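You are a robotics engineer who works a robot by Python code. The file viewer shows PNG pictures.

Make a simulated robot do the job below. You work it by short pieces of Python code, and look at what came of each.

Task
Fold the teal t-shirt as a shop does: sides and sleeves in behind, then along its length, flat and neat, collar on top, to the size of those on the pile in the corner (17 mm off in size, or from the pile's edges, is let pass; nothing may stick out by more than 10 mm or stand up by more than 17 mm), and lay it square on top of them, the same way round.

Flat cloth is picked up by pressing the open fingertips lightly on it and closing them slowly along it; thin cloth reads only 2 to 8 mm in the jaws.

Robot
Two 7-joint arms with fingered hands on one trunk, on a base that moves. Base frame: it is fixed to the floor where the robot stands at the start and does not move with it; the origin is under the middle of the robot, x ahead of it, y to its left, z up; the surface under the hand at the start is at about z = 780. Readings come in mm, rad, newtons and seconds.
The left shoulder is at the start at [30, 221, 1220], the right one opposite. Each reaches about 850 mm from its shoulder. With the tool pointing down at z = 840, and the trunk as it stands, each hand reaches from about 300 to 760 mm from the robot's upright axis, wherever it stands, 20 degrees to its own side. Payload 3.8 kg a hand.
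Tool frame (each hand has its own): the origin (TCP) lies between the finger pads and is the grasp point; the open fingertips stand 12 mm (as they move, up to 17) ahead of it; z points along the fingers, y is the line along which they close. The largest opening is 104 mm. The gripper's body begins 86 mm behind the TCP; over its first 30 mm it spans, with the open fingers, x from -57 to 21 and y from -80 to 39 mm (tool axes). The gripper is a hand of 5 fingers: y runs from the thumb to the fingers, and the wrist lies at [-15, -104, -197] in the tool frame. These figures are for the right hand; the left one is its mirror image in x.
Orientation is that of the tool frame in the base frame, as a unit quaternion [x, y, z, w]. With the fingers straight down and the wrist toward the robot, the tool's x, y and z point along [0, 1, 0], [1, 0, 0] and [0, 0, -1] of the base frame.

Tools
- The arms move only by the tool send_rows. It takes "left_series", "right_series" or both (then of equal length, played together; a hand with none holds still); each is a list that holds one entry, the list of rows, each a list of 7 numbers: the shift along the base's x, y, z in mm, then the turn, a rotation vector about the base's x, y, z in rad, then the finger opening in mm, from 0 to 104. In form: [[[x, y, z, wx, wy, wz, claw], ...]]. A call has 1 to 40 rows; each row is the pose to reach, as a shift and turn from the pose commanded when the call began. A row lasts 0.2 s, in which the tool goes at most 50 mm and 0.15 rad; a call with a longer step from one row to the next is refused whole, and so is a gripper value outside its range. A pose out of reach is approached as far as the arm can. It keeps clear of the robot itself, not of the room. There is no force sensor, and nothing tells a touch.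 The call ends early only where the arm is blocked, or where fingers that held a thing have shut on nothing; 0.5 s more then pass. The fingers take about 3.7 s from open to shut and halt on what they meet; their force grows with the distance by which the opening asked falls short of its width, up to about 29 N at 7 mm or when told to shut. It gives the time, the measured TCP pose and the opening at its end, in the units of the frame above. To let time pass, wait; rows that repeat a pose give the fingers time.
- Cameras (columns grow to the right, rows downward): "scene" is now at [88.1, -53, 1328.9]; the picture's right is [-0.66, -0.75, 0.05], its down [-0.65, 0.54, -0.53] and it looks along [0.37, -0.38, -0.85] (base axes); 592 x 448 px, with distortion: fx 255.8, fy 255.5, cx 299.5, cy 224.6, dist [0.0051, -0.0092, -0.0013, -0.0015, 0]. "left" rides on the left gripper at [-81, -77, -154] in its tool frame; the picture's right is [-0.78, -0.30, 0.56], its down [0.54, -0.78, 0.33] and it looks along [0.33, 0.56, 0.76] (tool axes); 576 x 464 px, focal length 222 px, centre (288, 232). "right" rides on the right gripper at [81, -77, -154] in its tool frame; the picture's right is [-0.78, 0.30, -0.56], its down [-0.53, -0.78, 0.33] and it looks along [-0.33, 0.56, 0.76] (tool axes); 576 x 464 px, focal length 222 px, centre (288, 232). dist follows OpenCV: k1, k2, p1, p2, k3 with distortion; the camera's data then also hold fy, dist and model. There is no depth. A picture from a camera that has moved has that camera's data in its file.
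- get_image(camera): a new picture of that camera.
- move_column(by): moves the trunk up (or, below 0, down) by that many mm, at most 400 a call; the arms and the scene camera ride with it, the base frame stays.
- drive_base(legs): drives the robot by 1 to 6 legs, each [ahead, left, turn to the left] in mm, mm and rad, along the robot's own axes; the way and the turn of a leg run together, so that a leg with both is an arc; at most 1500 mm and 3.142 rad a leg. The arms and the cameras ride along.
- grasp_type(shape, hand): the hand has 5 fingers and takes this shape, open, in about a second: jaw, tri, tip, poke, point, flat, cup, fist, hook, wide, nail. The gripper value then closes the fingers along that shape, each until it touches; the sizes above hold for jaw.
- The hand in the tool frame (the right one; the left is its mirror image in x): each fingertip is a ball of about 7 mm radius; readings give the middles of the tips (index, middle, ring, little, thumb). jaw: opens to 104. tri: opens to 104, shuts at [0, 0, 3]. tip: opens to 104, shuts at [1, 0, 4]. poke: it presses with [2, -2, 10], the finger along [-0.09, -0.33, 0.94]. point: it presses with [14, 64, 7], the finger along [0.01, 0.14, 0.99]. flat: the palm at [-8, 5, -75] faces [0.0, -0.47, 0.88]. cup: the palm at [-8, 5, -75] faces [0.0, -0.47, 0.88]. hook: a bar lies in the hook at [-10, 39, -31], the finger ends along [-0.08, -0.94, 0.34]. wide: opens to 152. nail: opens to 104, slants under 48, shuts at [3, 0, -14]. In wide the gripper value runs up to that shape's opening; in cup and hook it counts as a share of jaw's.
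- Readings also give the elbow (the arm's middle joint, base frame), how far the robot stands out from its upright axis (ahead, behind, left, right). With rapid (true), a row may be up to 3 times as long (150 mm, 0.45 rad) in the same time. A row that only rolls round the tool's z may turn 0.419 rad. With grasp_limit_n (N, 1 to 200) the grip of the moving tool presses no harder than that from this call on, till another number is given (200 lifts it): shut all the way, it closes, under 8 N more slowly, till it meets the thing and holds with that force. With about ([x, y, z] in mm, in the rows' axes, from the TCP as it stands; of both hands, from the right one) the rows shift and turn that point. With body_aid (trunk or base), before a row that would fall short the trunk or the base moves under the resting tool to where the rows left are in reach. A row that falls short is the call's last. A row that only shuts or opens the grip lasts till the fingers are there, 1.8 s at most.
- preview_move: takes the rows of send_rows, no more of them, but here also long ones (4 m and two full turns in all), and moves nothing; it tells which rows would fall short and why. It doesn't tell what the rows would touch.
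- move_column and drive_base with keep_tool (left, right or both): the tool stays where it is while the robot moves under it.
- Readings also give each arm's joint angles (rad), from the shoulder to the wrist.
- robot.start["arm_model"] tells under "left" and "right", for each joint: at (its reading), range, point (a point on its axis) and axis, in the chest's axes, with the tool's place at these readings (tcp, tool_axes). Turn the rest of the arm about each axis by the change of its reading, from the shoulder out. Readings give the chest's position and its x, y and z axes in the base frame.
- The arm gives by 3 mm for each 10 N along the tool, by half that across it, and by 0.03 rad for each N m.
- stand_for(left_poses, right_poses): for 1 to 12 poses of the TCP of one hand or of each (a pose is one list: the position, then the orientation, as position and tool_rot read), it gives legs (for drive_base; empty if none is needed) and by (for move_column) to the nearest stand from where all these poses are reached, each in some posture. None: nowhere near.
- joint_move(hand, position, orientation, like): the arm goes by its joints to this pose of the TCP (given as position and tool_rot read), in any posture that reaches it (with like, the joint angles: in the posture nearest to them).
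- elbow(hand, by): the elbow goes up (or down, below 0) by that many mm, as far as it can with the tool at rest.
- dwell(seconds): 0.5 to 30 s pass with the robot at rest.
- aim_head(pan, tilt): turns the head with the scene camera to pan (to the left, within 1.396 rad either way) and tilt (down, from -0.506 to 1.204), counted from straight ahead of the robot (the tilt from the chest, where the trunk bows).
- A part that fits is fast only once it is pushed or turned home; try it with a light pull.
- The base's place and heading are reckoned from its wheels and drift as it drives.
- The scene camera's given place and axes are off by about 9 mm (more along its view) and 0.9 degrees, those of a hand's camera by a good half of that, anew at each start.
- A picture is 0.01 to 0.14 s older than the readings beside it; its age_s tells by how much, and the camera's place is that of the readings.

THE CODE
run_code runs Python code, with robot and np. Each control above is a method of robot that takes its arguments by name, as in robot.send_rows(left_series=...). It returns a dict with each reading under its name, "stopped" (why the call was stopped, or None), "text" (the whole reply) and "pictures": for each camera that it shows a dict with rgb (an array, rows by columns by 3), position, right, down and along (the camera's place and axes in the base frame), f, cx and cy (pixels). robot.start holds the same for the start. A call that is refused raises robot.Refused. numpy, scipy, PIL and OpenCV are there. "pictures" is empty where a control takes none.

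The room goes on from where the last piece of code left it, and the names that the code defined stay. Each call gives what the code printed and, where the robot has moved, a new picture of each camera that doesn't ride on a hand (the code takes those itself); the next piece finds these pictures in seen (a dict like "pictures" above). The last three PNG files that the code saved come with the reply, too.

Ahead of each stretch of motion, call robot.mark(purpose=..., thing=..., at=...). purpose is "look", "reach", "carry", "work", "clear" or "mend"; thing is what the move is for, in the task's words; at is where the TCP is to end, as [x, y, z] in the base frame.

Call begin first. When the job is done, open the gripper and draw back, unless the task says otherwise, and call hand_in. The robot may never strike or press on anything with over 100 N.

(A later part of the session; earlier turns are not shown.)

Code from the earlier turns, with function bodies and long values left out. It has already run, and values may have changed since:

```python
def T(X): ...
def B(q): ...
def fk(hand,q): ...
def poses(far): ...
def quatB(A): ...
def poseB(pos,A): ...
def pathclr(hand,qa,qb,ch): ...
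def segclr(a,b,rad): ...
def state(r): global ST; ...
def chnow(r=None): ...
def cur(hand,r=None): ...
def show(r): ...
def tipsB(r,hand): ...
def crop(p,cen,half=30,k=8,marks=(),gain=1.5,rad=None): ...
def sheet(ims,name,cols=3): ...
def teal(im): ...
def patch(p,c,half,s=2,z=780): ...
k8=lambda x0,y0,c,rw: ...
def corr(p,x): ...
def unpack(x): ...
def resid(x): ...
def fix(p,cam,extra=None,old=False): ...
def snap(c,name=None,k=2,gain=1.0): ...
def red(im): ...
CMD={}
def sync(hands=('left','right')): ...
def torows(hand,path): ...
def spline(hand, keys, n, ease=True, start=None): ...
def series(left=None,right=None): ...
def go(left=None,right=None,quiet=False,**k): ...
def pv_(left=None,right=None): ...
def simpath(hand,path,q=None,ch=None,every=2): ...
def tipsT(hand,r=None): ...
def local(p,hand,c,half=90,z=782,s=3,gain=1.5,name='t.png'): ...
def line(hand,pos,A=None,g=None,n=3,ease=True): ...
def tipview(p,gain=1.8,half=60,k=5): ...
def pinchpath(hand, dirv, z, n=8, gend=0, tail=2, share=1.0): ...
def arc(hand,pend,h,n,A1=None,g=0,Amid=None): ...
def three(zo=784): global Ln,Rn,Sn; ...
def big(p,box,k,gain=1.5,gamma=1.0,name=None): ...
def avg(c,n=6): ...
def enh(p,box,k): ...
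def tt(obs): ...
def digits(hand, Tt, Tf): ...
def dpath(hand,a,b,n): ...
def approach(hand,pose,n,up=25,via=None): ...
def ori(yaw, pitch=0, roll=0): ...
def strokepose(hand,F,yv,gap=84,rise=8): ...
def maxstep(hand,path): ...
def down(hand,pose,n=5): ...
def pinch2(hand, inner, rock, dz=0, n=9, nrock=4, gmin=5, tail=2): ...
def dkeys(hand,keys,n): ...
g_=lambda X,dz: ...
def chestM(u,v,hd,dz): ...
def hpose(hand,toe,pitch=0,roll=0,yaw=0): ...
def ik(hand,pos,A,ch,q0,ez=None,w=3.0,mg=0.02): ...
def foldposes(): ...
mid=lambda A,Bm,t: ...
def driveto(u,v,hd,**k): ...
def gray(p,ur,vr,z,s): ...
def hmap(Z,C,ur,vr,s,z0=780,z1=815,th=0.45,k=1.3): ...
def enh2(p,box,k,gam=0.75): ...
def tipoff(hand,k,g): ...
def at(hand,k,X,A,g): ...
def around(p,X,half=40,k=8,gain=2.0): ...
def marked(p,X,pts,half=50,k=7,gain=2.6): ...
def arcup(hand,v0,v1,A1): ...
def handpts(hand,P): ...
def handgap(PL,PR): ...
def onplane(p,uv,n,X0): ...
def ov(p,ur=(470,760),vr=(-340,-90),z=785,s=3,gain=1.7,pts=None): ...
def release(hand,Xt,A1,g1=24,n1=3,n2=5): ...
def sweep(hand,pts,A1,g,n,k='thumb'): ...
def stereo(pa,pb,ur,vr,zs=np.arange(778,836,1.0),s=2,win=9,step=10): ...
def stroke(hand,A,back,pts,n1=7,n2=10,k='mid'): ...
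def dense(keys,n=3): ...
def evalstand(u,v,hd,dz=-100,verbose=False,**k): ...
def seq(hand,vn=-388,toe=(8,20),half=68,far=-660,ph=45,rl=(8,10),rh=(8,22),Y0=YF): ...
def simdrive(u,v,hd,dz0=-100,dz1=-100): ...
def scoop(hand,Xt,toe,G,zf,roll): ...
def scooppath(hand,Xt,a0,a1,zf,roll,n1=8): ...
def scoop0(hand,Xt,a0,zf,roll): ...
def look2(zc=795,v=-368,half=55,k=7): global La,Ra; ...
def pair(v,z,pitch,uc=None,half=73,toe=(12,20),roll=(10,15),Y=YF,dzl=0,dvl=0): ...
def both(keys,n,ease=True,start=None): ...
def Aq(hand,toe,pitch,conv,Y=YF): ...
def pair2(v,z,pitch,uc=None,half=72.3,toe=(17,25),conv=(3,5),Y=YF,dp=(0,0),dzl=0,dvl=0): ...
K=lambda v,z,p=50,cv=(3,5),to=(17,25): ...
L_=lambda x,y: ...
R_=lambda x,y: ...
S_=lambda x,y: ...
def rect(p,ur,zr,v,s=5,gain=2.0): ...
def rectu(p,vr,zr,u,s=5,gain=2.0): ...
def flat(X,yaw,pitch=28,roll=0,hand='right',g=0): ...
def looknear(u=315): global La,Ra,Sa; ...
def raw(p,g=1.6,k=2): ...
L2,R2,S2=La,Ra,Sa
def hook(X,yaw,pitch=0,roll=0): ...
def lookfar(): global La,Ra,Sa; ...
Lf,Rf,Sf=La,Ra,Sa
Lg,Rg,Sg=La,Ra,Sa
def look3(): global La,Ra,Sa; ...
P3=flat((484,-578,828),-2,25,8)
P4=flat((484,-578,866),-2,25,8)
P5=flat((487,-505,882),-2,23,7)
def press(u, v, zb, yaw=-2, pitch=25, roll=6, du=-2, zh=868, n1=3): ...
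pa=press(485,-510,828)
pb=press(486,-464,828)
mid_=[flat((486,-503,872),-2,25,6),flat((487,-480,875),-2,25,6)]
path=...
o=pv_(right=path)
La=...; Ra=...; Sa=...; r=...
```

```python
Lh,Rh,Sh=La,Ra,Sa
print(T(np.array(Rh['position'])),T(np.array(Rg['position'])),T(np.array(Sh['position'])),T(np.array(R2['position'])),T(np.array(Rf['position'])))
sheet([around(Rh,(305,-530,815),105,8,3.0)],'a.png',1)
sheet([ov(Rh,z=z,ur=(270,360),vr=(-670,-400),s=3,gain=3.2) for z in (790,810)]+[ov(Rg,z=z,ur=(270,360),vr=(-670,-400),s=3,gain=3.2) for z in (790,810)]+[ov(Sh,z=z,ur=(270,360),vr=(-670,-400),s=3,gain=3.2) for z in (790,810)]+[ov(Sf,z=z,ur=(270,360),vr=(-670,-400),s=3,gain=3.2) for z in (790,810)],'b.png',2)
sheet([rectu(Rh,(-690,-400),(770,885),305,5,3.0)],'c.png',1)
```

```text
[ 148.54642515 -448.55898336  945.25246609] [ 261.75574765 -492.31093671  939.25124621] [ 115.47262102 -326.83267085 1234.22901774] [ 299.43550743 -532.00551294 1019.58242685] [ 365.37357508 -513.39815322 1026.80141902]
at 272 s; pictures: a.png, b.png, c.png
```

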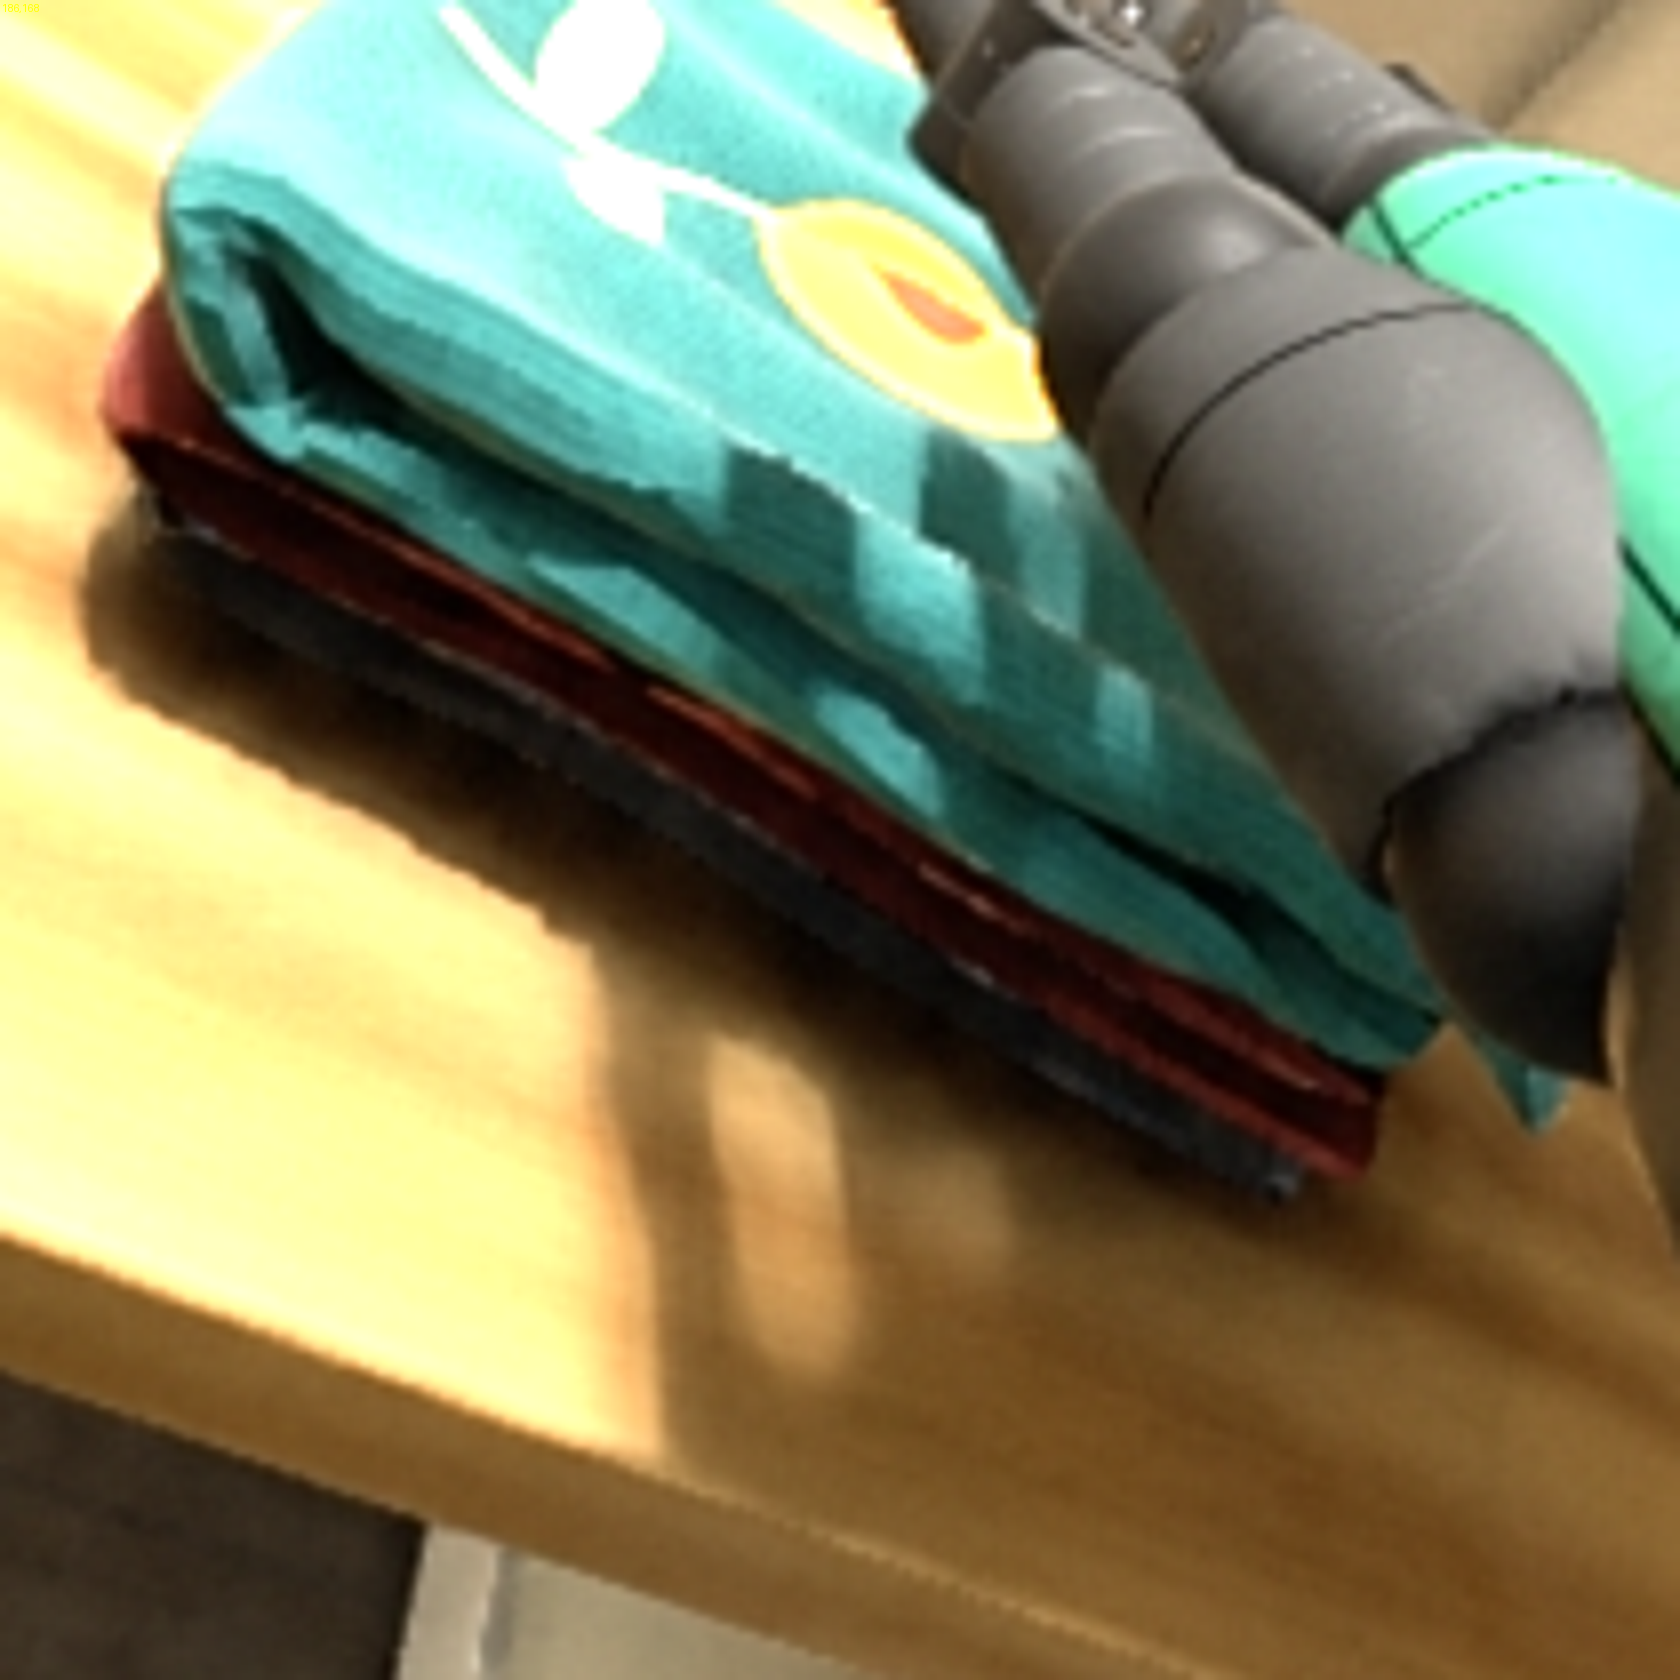

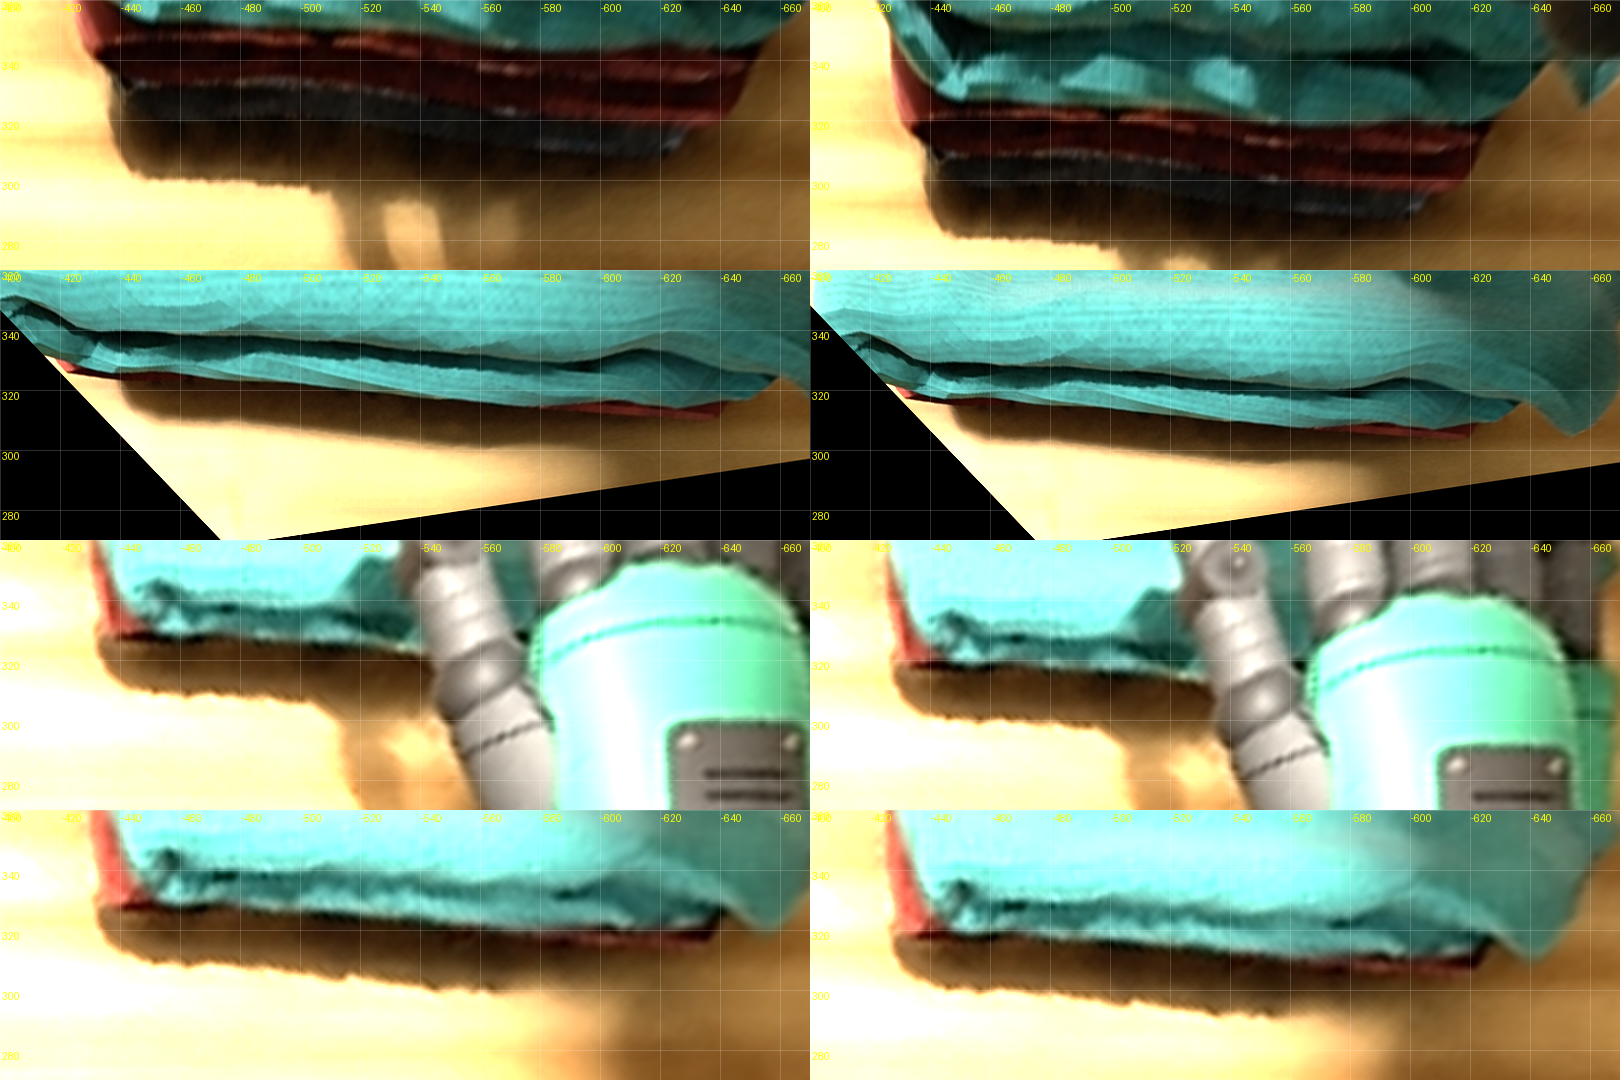

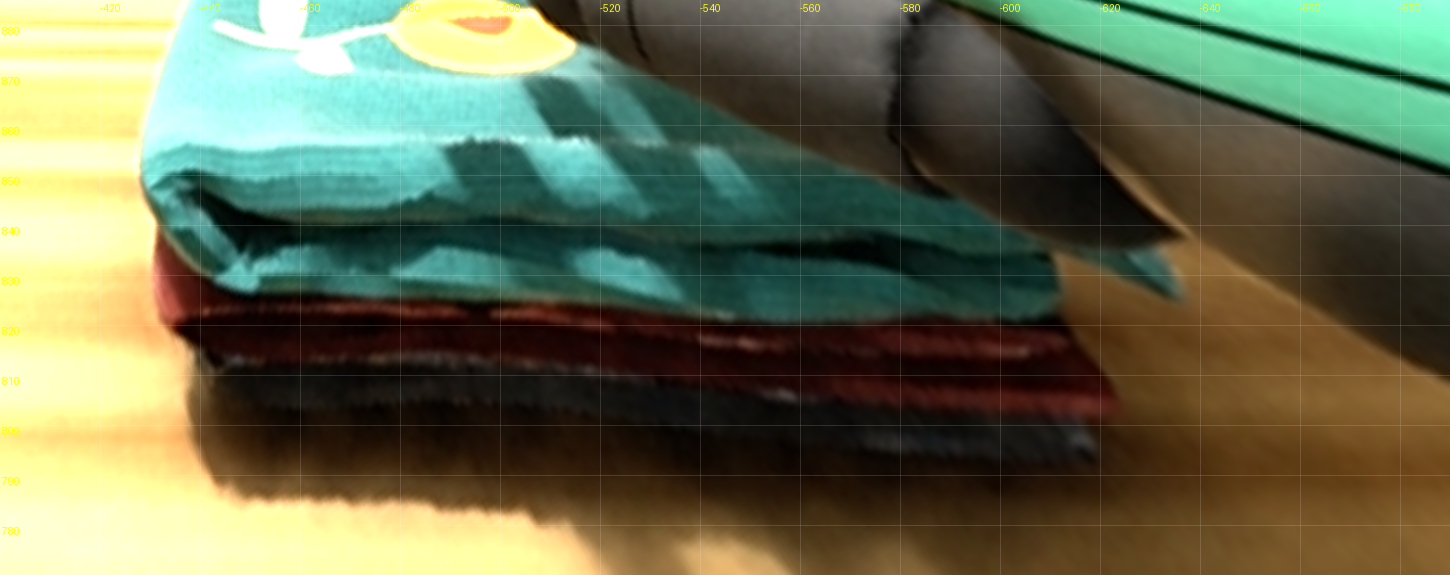

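```python
FT=np.array(ST['right_fingertips'][1]); FK=np.array(ST['right_fingertips'])
Pa=flat((300,-550,880),3,27,4); Pb=flat((284,-553,840),4,29,3); Pc=flat((290,-554,809),4,30,3)
print((FK@Pc[1].T+Pc[0]).round())
path=spline('right',[(0.42,*Pa),(0.72,*Pb),(1,*Pc)],9); print(maxstep('right',path),[(p+A@FT).round().tolist() for p,A,g in path])
q=simpath('right',path); o=pv_(right=path)
```

```text
[[ 278. -532.  808.]
 [ 290. -554.  809.]
 [ 283. -576.  807.]
 [ 259. -601.  805.]
 [ 230. -508.  810.]]
(np.float64(22.2), 0.026) [[355.0, -540.0, 895.0], [334.0, -545.0, 893.0], [313.0, -548.0, 887.0], [299.0, -550.0, 879.0], [289.0, -552.0, 862.0], [284.0, -553.0, 842.0], [284.0, -554.0, 827.0], [287.0, -554.0, 816.0], [290.0, -554.0, 809.0]]
1 [ 0.14  1.18 -0.54  2.45  0.41 -0.51  0.62] 0.0 elbow [-249. -649.  986.] wrist [  68. -564.  959.] clr 111
3 [-0.17  1.33 -0.33  2.46  0.28 -0.29  0.73] 0.0 elbow [-276. -650. 1029.] wrist [  33. -580.  941.] clr 110
5 [-0.31  1.24 -0.3   2.36  0.16 -0.16  0.68] 0.0 elbow [-289. -630. 1009.] wrist [  17. -584.  895.] clr 130
7 [-0.23  1.17 -0.41  2.27  0.14 -0.11  0.64] 0.0 elbow [-285. -621.  988.] wrist [  19. -585.  865.] clr 139
every row is in reach
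right fingertips at the last pose, as now bent (base frame): [[79.0, -595.0, 809.0], [84.0, -619.0, 809.0], [69.0, -638.0, 807.0], [39.0, -653.0, 806.0], [42.0, -555.0, 810.0]]
at 272 s; pictures: scene
```

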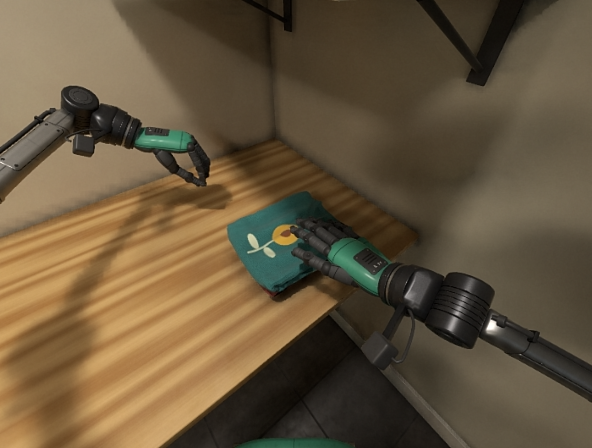

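```python
Pd=flat((306,-554,808.5),4,30,3)
path=spline('right',[(0.33,*Pa),(0.56,*Pb),(0.76,*Pc),(1,*Pd)],13); print(maxstep('right',path),[(p+A@FT).round().tolist() for p,A,g in path])
robot.mark(purpose='mend',thing='red shirt of the pile (push it back in place)',at=B(Pd[0]).tolist())
r=go(right=path); print(tipsT('right').round(1))
Ra=avg('right',8); La=avg('left',8); Sa=avg('scene',10)
sheet([rectu(Ra,(-690,-400),(770,885),310,5,3.0)],'a.png',1)
sheet([ov(Sf,z=812,ur=(260,540),vr=(-680,-400),s=3,gain=2.4),ov(Sa,z=812,ur=(260,540),vr=(-680,-400),s=3,gain=2.4,pts=list(tipsT('right')))],'b.png',2)
sheet([ov(Lh,z=830,ur=(280,540),vr=(-680,-400),s=3,gain=2.4),ov(La,z=830,ur=(280,540),vr=(-680,-400),s=3,gain=2.4)],'c.png',2)
```

```text
(np.float64(20.7), 0.022) [[358.0, -540.0, 895.0], [341.0, -543.0, 894.0], [323.0, -547.0, 890.0], [308.0, -549.0, 885.0], [297.0, -551.0, 877.0], [289.0, -552.0, 861.0], [284.0, -553.0, 842.0], [285.0, -554.0, 824.0], [289.0, -554.0, 810.0], [293.0, -554.0, 809.0], [298.0, -554.0, 809.0], [302.0, -554.0, 809.0], [306.0, -554.0, 808.0]]
t 275.3 stopped None base [-86.2, -198.6, -1.011] chest [-75.9, -218.1, 1120.0]
  left [ 611.4 -439.   885.6] y [-0.36 -0.89  0.28] z [-0.17 -0.23 -0.96] open 0.0 elbow [ 450.  -88. 1025.] q [ 1.3   0.68 -0.88  0.97  1.95 -1.36 -1.19]
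  right [ 223.  -546.4  739. ] y [0.86 0.06 0.5 ] z [ 0.5   0.09 -0.86] open 96.0 elbow [-270. -625.  972.] q [-0.08  1.13 -0.55  2.22  0.13 -0.13  0.64]
    right err [-0.9  0.8  0.5] [ 0.1 -0.2  0.1] tips [11.2, 95.8, -24.3] [-11.5, 105.5, -20.5] [40.2, 56.9, -47.5] open 96.0
[[ 292.4 -531.5  808.7]
 [ 304.9 -553.2  809.2]
 [ 298.  -575.6  807.5]
 [ 274.5 -599.9  805. ]
 [ 244.5 -507.2  810.5]]
at 275 s; pictures: scene, a.png, b.png, c.png
```

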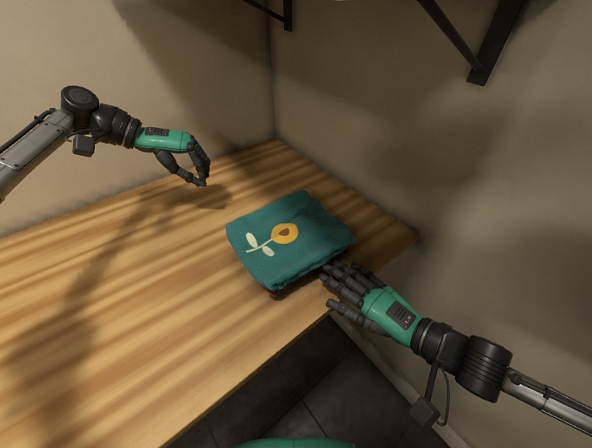

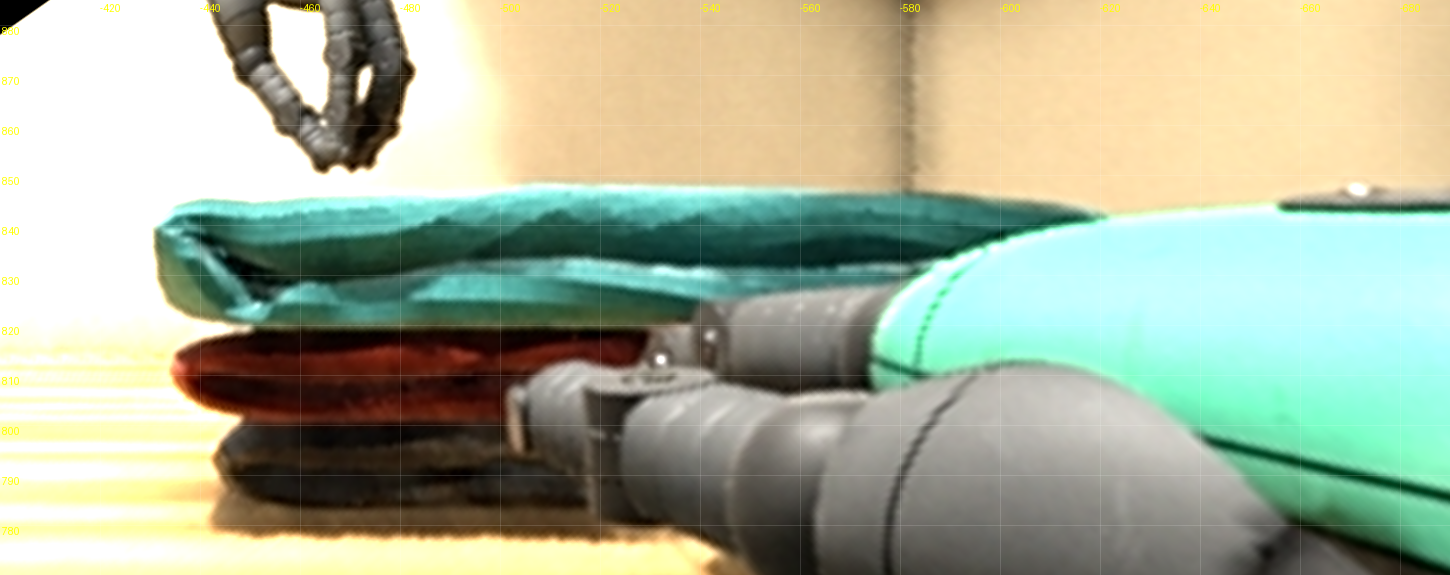

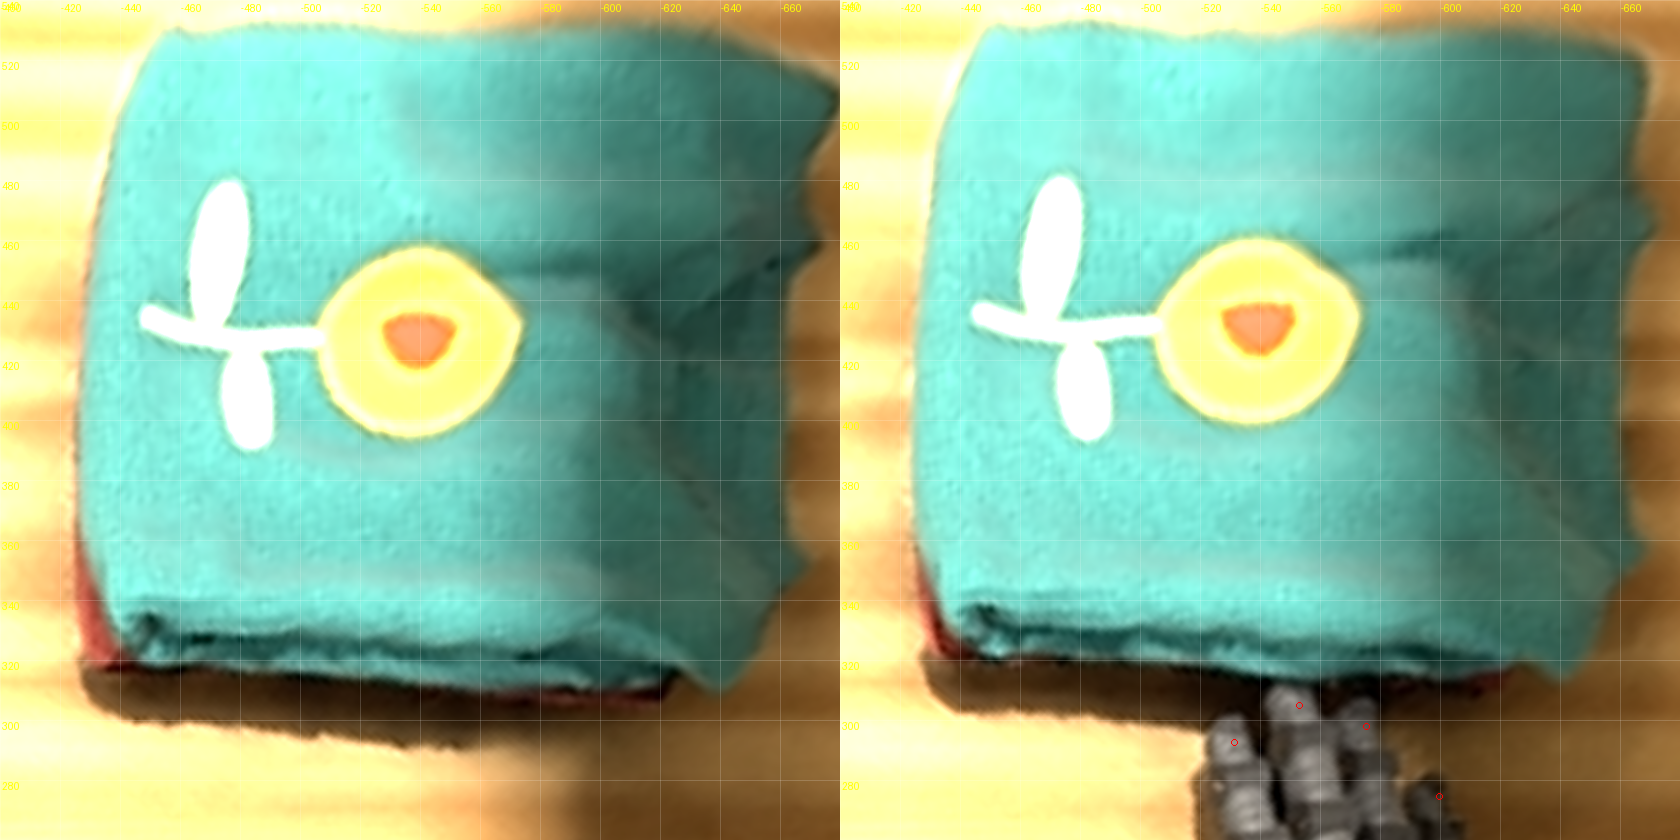

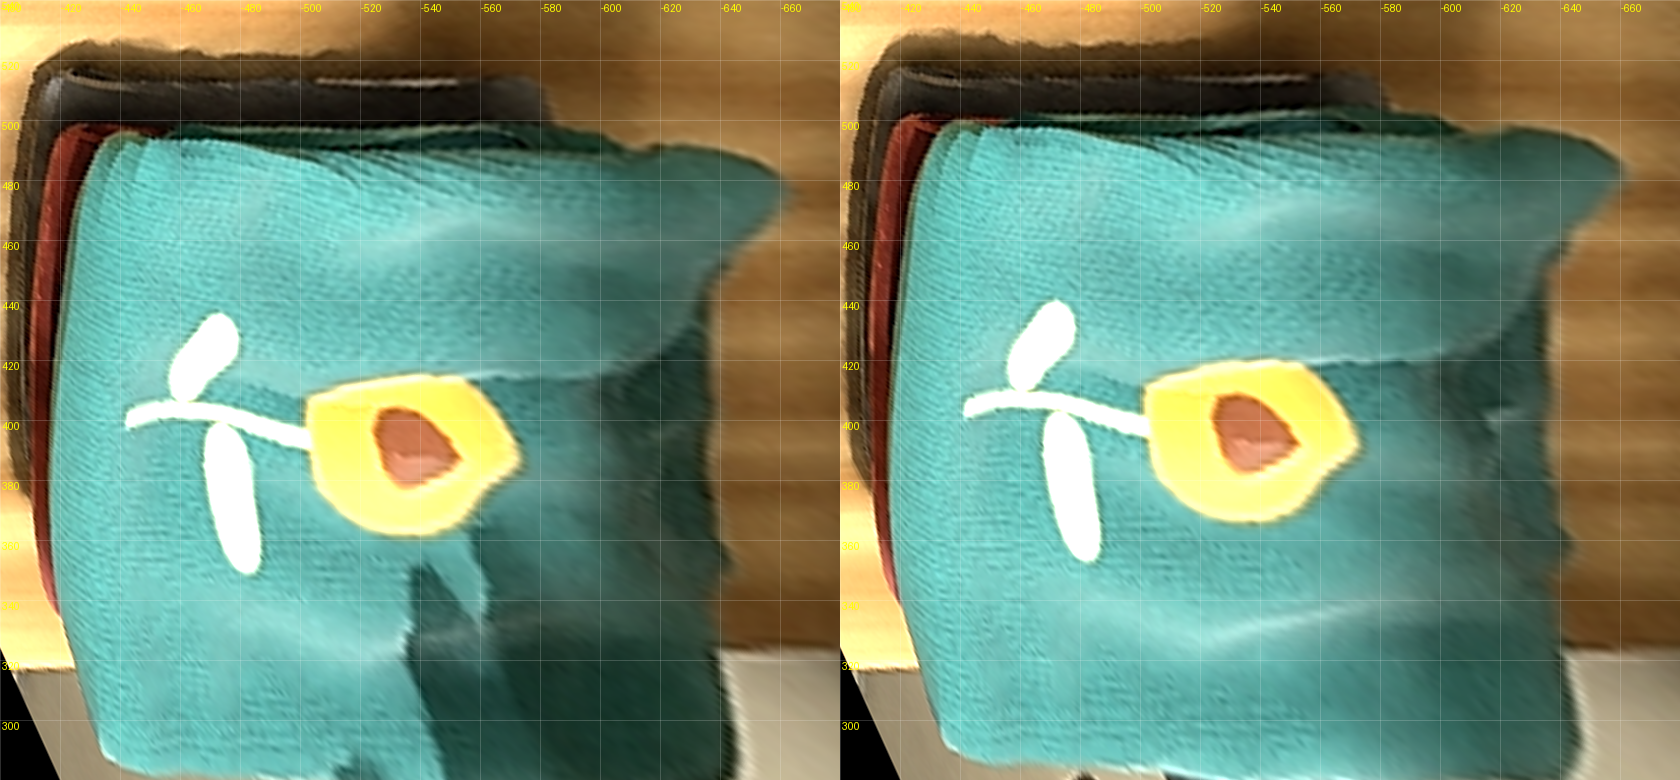

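```python
Li,Ri,Si=La,Ra,Sa
k=[(0.12,*flat((309,-554,808.5),4,30,3)),(0.30,*flat((294,-554,812),4,29.5,3)),(0.52,*flat((295,-556,832),5,28,4)),(0.64,*flat((305,-556,833),5,28,4)),(1,*flat((334,-555,833),5,28,4))]
R=[flat((308,-554,808.5),4,30,3),flat((309.5,-554,808.5),4,30,3),flat((309.5,-554,808.5),4,30,3)]
R=R+spline('right',[(0.22,*flat((294,-554,812),4,29.5,3)),(0.48,*flat((295,-556,832),5,28,4)),(0.62,*flat((306,-556,833),5,28,4)),(1,*flat((334,-555,833),5,28,4))],12,start=R[-1])
AL=hpose('left',0,10,4,-112)
tgL=at('left','index',(362,-550,888),AL,0)
L=spline('left',[(0.4,np.array([520,-480,900.]),hpose('left',0,13,4,-112),0),(1,*tgL)],len(R))
print(maxstep('right',R),maxstep('left',L),min(handgap(a,b) for a,b in zip(L,R)),[(p+A@FT).round().tolist() for p,A,g in R])
o=pv_(left=L,right=R)
if 'every row is in reach' in o['text']:
    robot.mark(purpose='mend',thing='near side fold of the teal t-shirt',at=B(R[-1][0]).tolist())
    r=go(left=L,right=R); print(tipsT('right').round(1))
    looknear(322); sheet([ov(Li,z=830,ur=(280,540),vr=(-680,-400),s=3,gain=2.4),ov(La,z=843,ur=(280,540),vr=(-680,-400),s=3,gain=2.4)],'c.png',2)
```

```text
(np.float64(11.5), 0.015) (np.float64(22.0), 0.01) 115.62897784396301 [[308.0, -554.0, 808.0], [310.0, -554.0, 808.0], [310.0, -554.0, 808.0], [304.0, -554.0, 809.0], [298.0, -554.0, 810.0], [294.0, -554.0, 812.0], [294.0, -554.0, 817.0], [294.0, -556.0, 827.0], [295.0, -556.0, 832.0], [305.0, -556.0, 833.0], [312.0, -556.0, 833.0], [319.0, -556.0, 833.0], [325.0, -555.0, 833.0], [330.0, -555.0, 833.0], [334.0, -555.0, 833.0]]
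every row is in reach
left fingertips at the last pose, as now bent (base frame): [[152.0, -639.0, 889.0], [166.0, -649.0, 888.0], [179.0, -660.0, 890.0], [191.0, -671.0, 901.0], [165.0, -636.0, 889.0]]
right fingertips at the last pose, as now bent (base frame): [[119.0, -611.0, 834.0], [125.0, -635.0, 833.0], [110.0, -654.0, 831.0], [81.0, -670.0, 830.0], [82.0, -572.0, 837.0]]
t 278.8 stopped None base [-86.2, -198.6, -1.011] chest [-76.0, -218.1, 1120.3]
  left [ 370.  -544.2  890.4] y [-0.37 -0.91  0.18] z [-0.13 -0.14 -0.98] open 0.0 elbow [ 443. -101. 1009.] q [ 1.27  0.64 -1.12  1.74  1.54 -1.01 -0.35]
  right [ 247.9 -549.   767. ] y [0.88 0.08 0.47] z [ 0.46  0.11 -0.88] open 96.0 elbow [-242. -653.  986.] q [ 0.23  1.18 -0.75  2.24  0.32 -0.23  0.6 ]
    left err [-0.6  1.1  0.2] [-0.4  0.1  0.1] tips [-6.3, 6.2, 4.6] [10.6, 4.1, 3.1] [1.1, -4.5, 1.4] open 0.0
    right err [-1.3  0.4  0.9] [-0.2 -0.1 -0. ] tips [11.2, 95.8, -24.3] [-11.2, 105.6, -19.4] [40.2, 56.9, -47.5] open 96.0
[[ 319.5 -533.   834.2]
 [ 333.1 -554.   833.2]
 [ 326.3 -575.9  831.8]
 [ 303.  -601.8  830.7]
 [ 271.2 -509.8  837.9]]
at 279 s; pictures: scene, a.png, b.png, c.png
```

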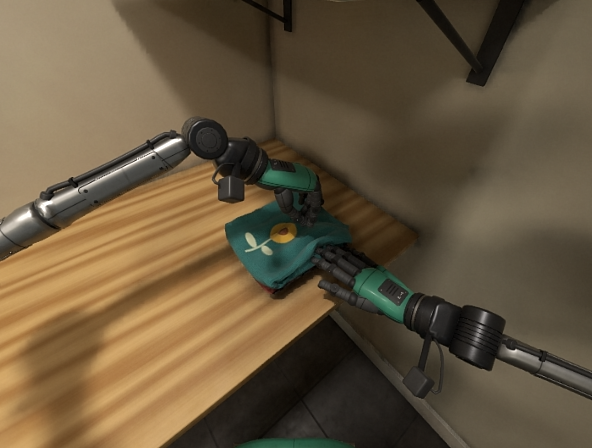

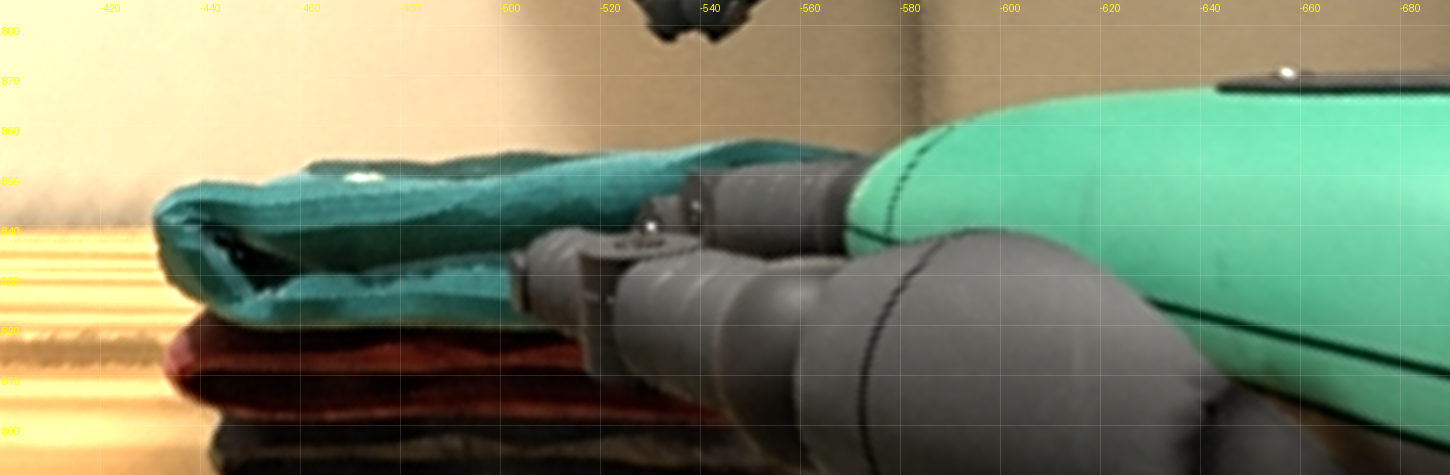

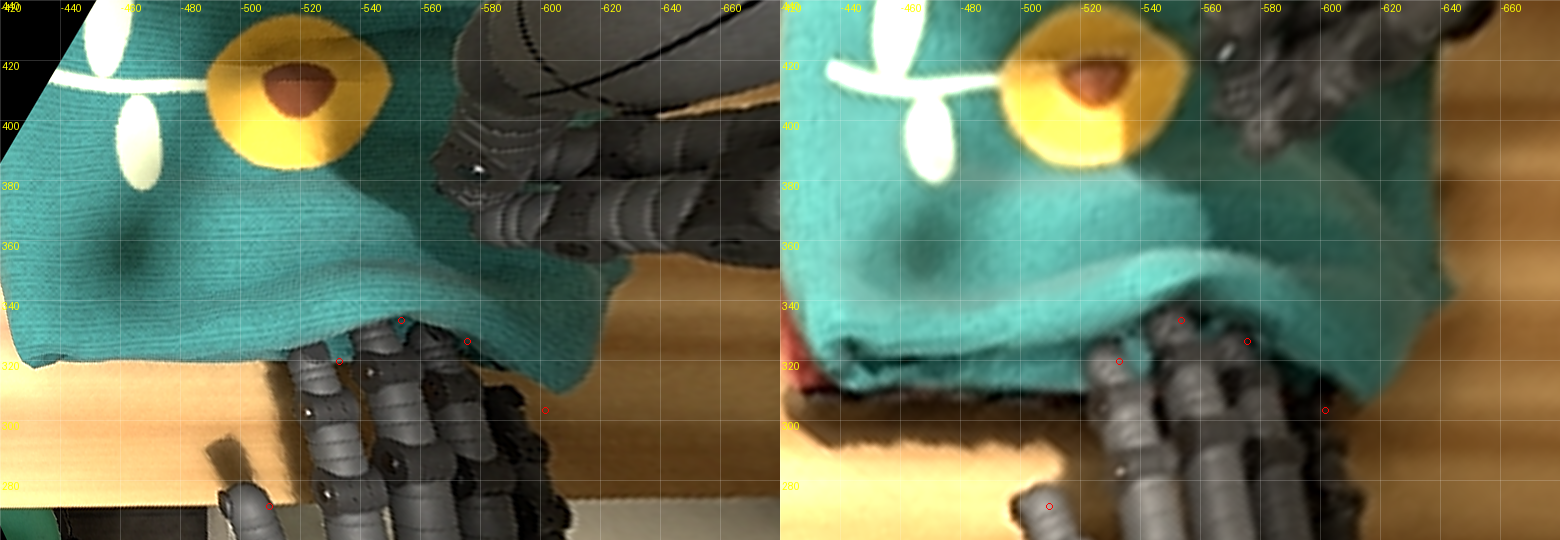

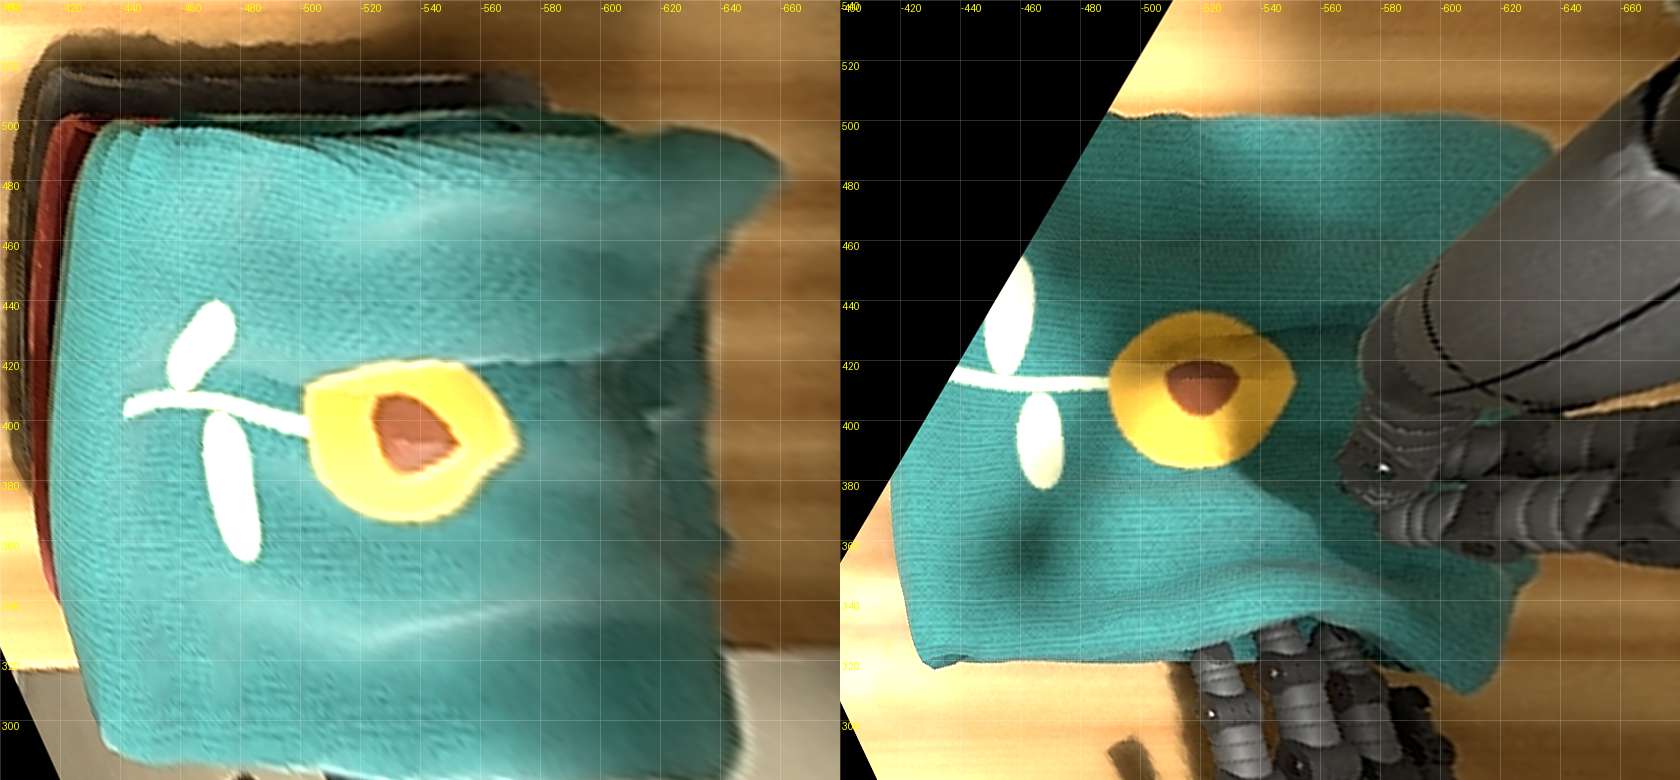

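```python
Lj,Rj,Sj=La,Ra,Sa
tR=flat((337,-562,832),17,28,4); print((FK@tR[1].T+tR[0]).round())
tL=at('left','index',(362,-566,836),AL,0)
R=spline('right',[(1,*tR)],4); R=R+[R[-1]]*4
L=spline('left',[(0.45,*at('left','index',(362,-564,868),AL,0)),(1,*tL)],8)
print(maxstep('right',R),maxstep('left',L),[round(handgap(a,b)) for a,b in zip(L,R)]); q=simpath('right',R[:4])
o=pv_(left=L,right=R)
if 'every row is in reach' in o['text']:
    r=go(left=L,right=R); print(tipsT('right').round(1))
    looknear(322); raw(La).save('c.png')
```

```text
[[ 320. -544.  832.]
 [ 337. -562.  832.]
 [ 335. -585.  830.]
 [ 318. -615.  828.]
 [ 268. -531.  836.]]
(np.float64(7.4), 0.062) (np.float64(8.4), 0.0) [114, 111, 108, 105, 102, 100, 99, 98]
1 [ 0.74  1.28 -1.24  2.16  0.58 -0.06  0.46] 0.0 elbow [-218. -684. 1026.] wrist [  76. -625.  889.] clr 76
3 [ 1.4   1.27 -1.92  2.07  0.42  0.12  0.71] 0.0 elbow [-188. -706. 1065.] wrist [  85. -655.  889.] clr 54
every row is in reach
left fingertips at the last pose, as now bent (base frame): [[147.0, -654.0, 837.0], [161.0, -664.0, 836.0], [174.0, -675.0, 838.0], [186.0, -686.0, 849.0], [159.0, -651.0, 837.0]]
right fingertips at the last pose, as now bent (base frame): [[115.0, -620.0, 833.0], [125.0, -642.0, 832.0], [115.0, -663.0, 830.0], [89.0, -685.0, 829.0], [70.0, -590.0, 836.0]]
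t 281.0 stopped None base [-86.2, -198.6, -1.011] chest [-76.1, -217.8, 1119.9]
  left [ 370.1 -560.1  840.1] y [-0.37 -0.91  0.17] z [-0.12 -0.14 -0.98] open 0.0 elbow [ 436. -115.  992.] q [ 1.22  0.58 -1.18  1.64  1.51 -0.93 -0.42]
  right [ 252.3 -573.1  765.9] y [0.85 0.26 0.47] z [ 0.43  0.2  -0.88] open 96.0 elbow [-184. -708. 1072.] q [ 1.5   1.26 -2.03  2.08  0.65  0.13  0.5 ]
    left err [-0.6  1.2  1.9] [-0.1 -0.3  0.1] tips [-6.3, 6.2, 4.6] [10.9, 2.8, 3.4] [1.0, -0.8, 0.9] open 0.0
    right err [-0.7  1.1  0.8] [-0.1  0.1 -0. ] tips [11.2, 95.8, -24.3] [-11.2, 105.6, -19.4] [40.2, 56.9, -47.5] open 96.0
[[ 319.3 -542.6  832.8]
 [ 336.9 -560.2  831.7]
 [ 335.1 -583.5  829.9]
 [ 317.5 -613.3  829.3]
 [ 267.2 -530.   836.8]]
at 281 s; pictures: scene, a.png, b.png, c.png
```

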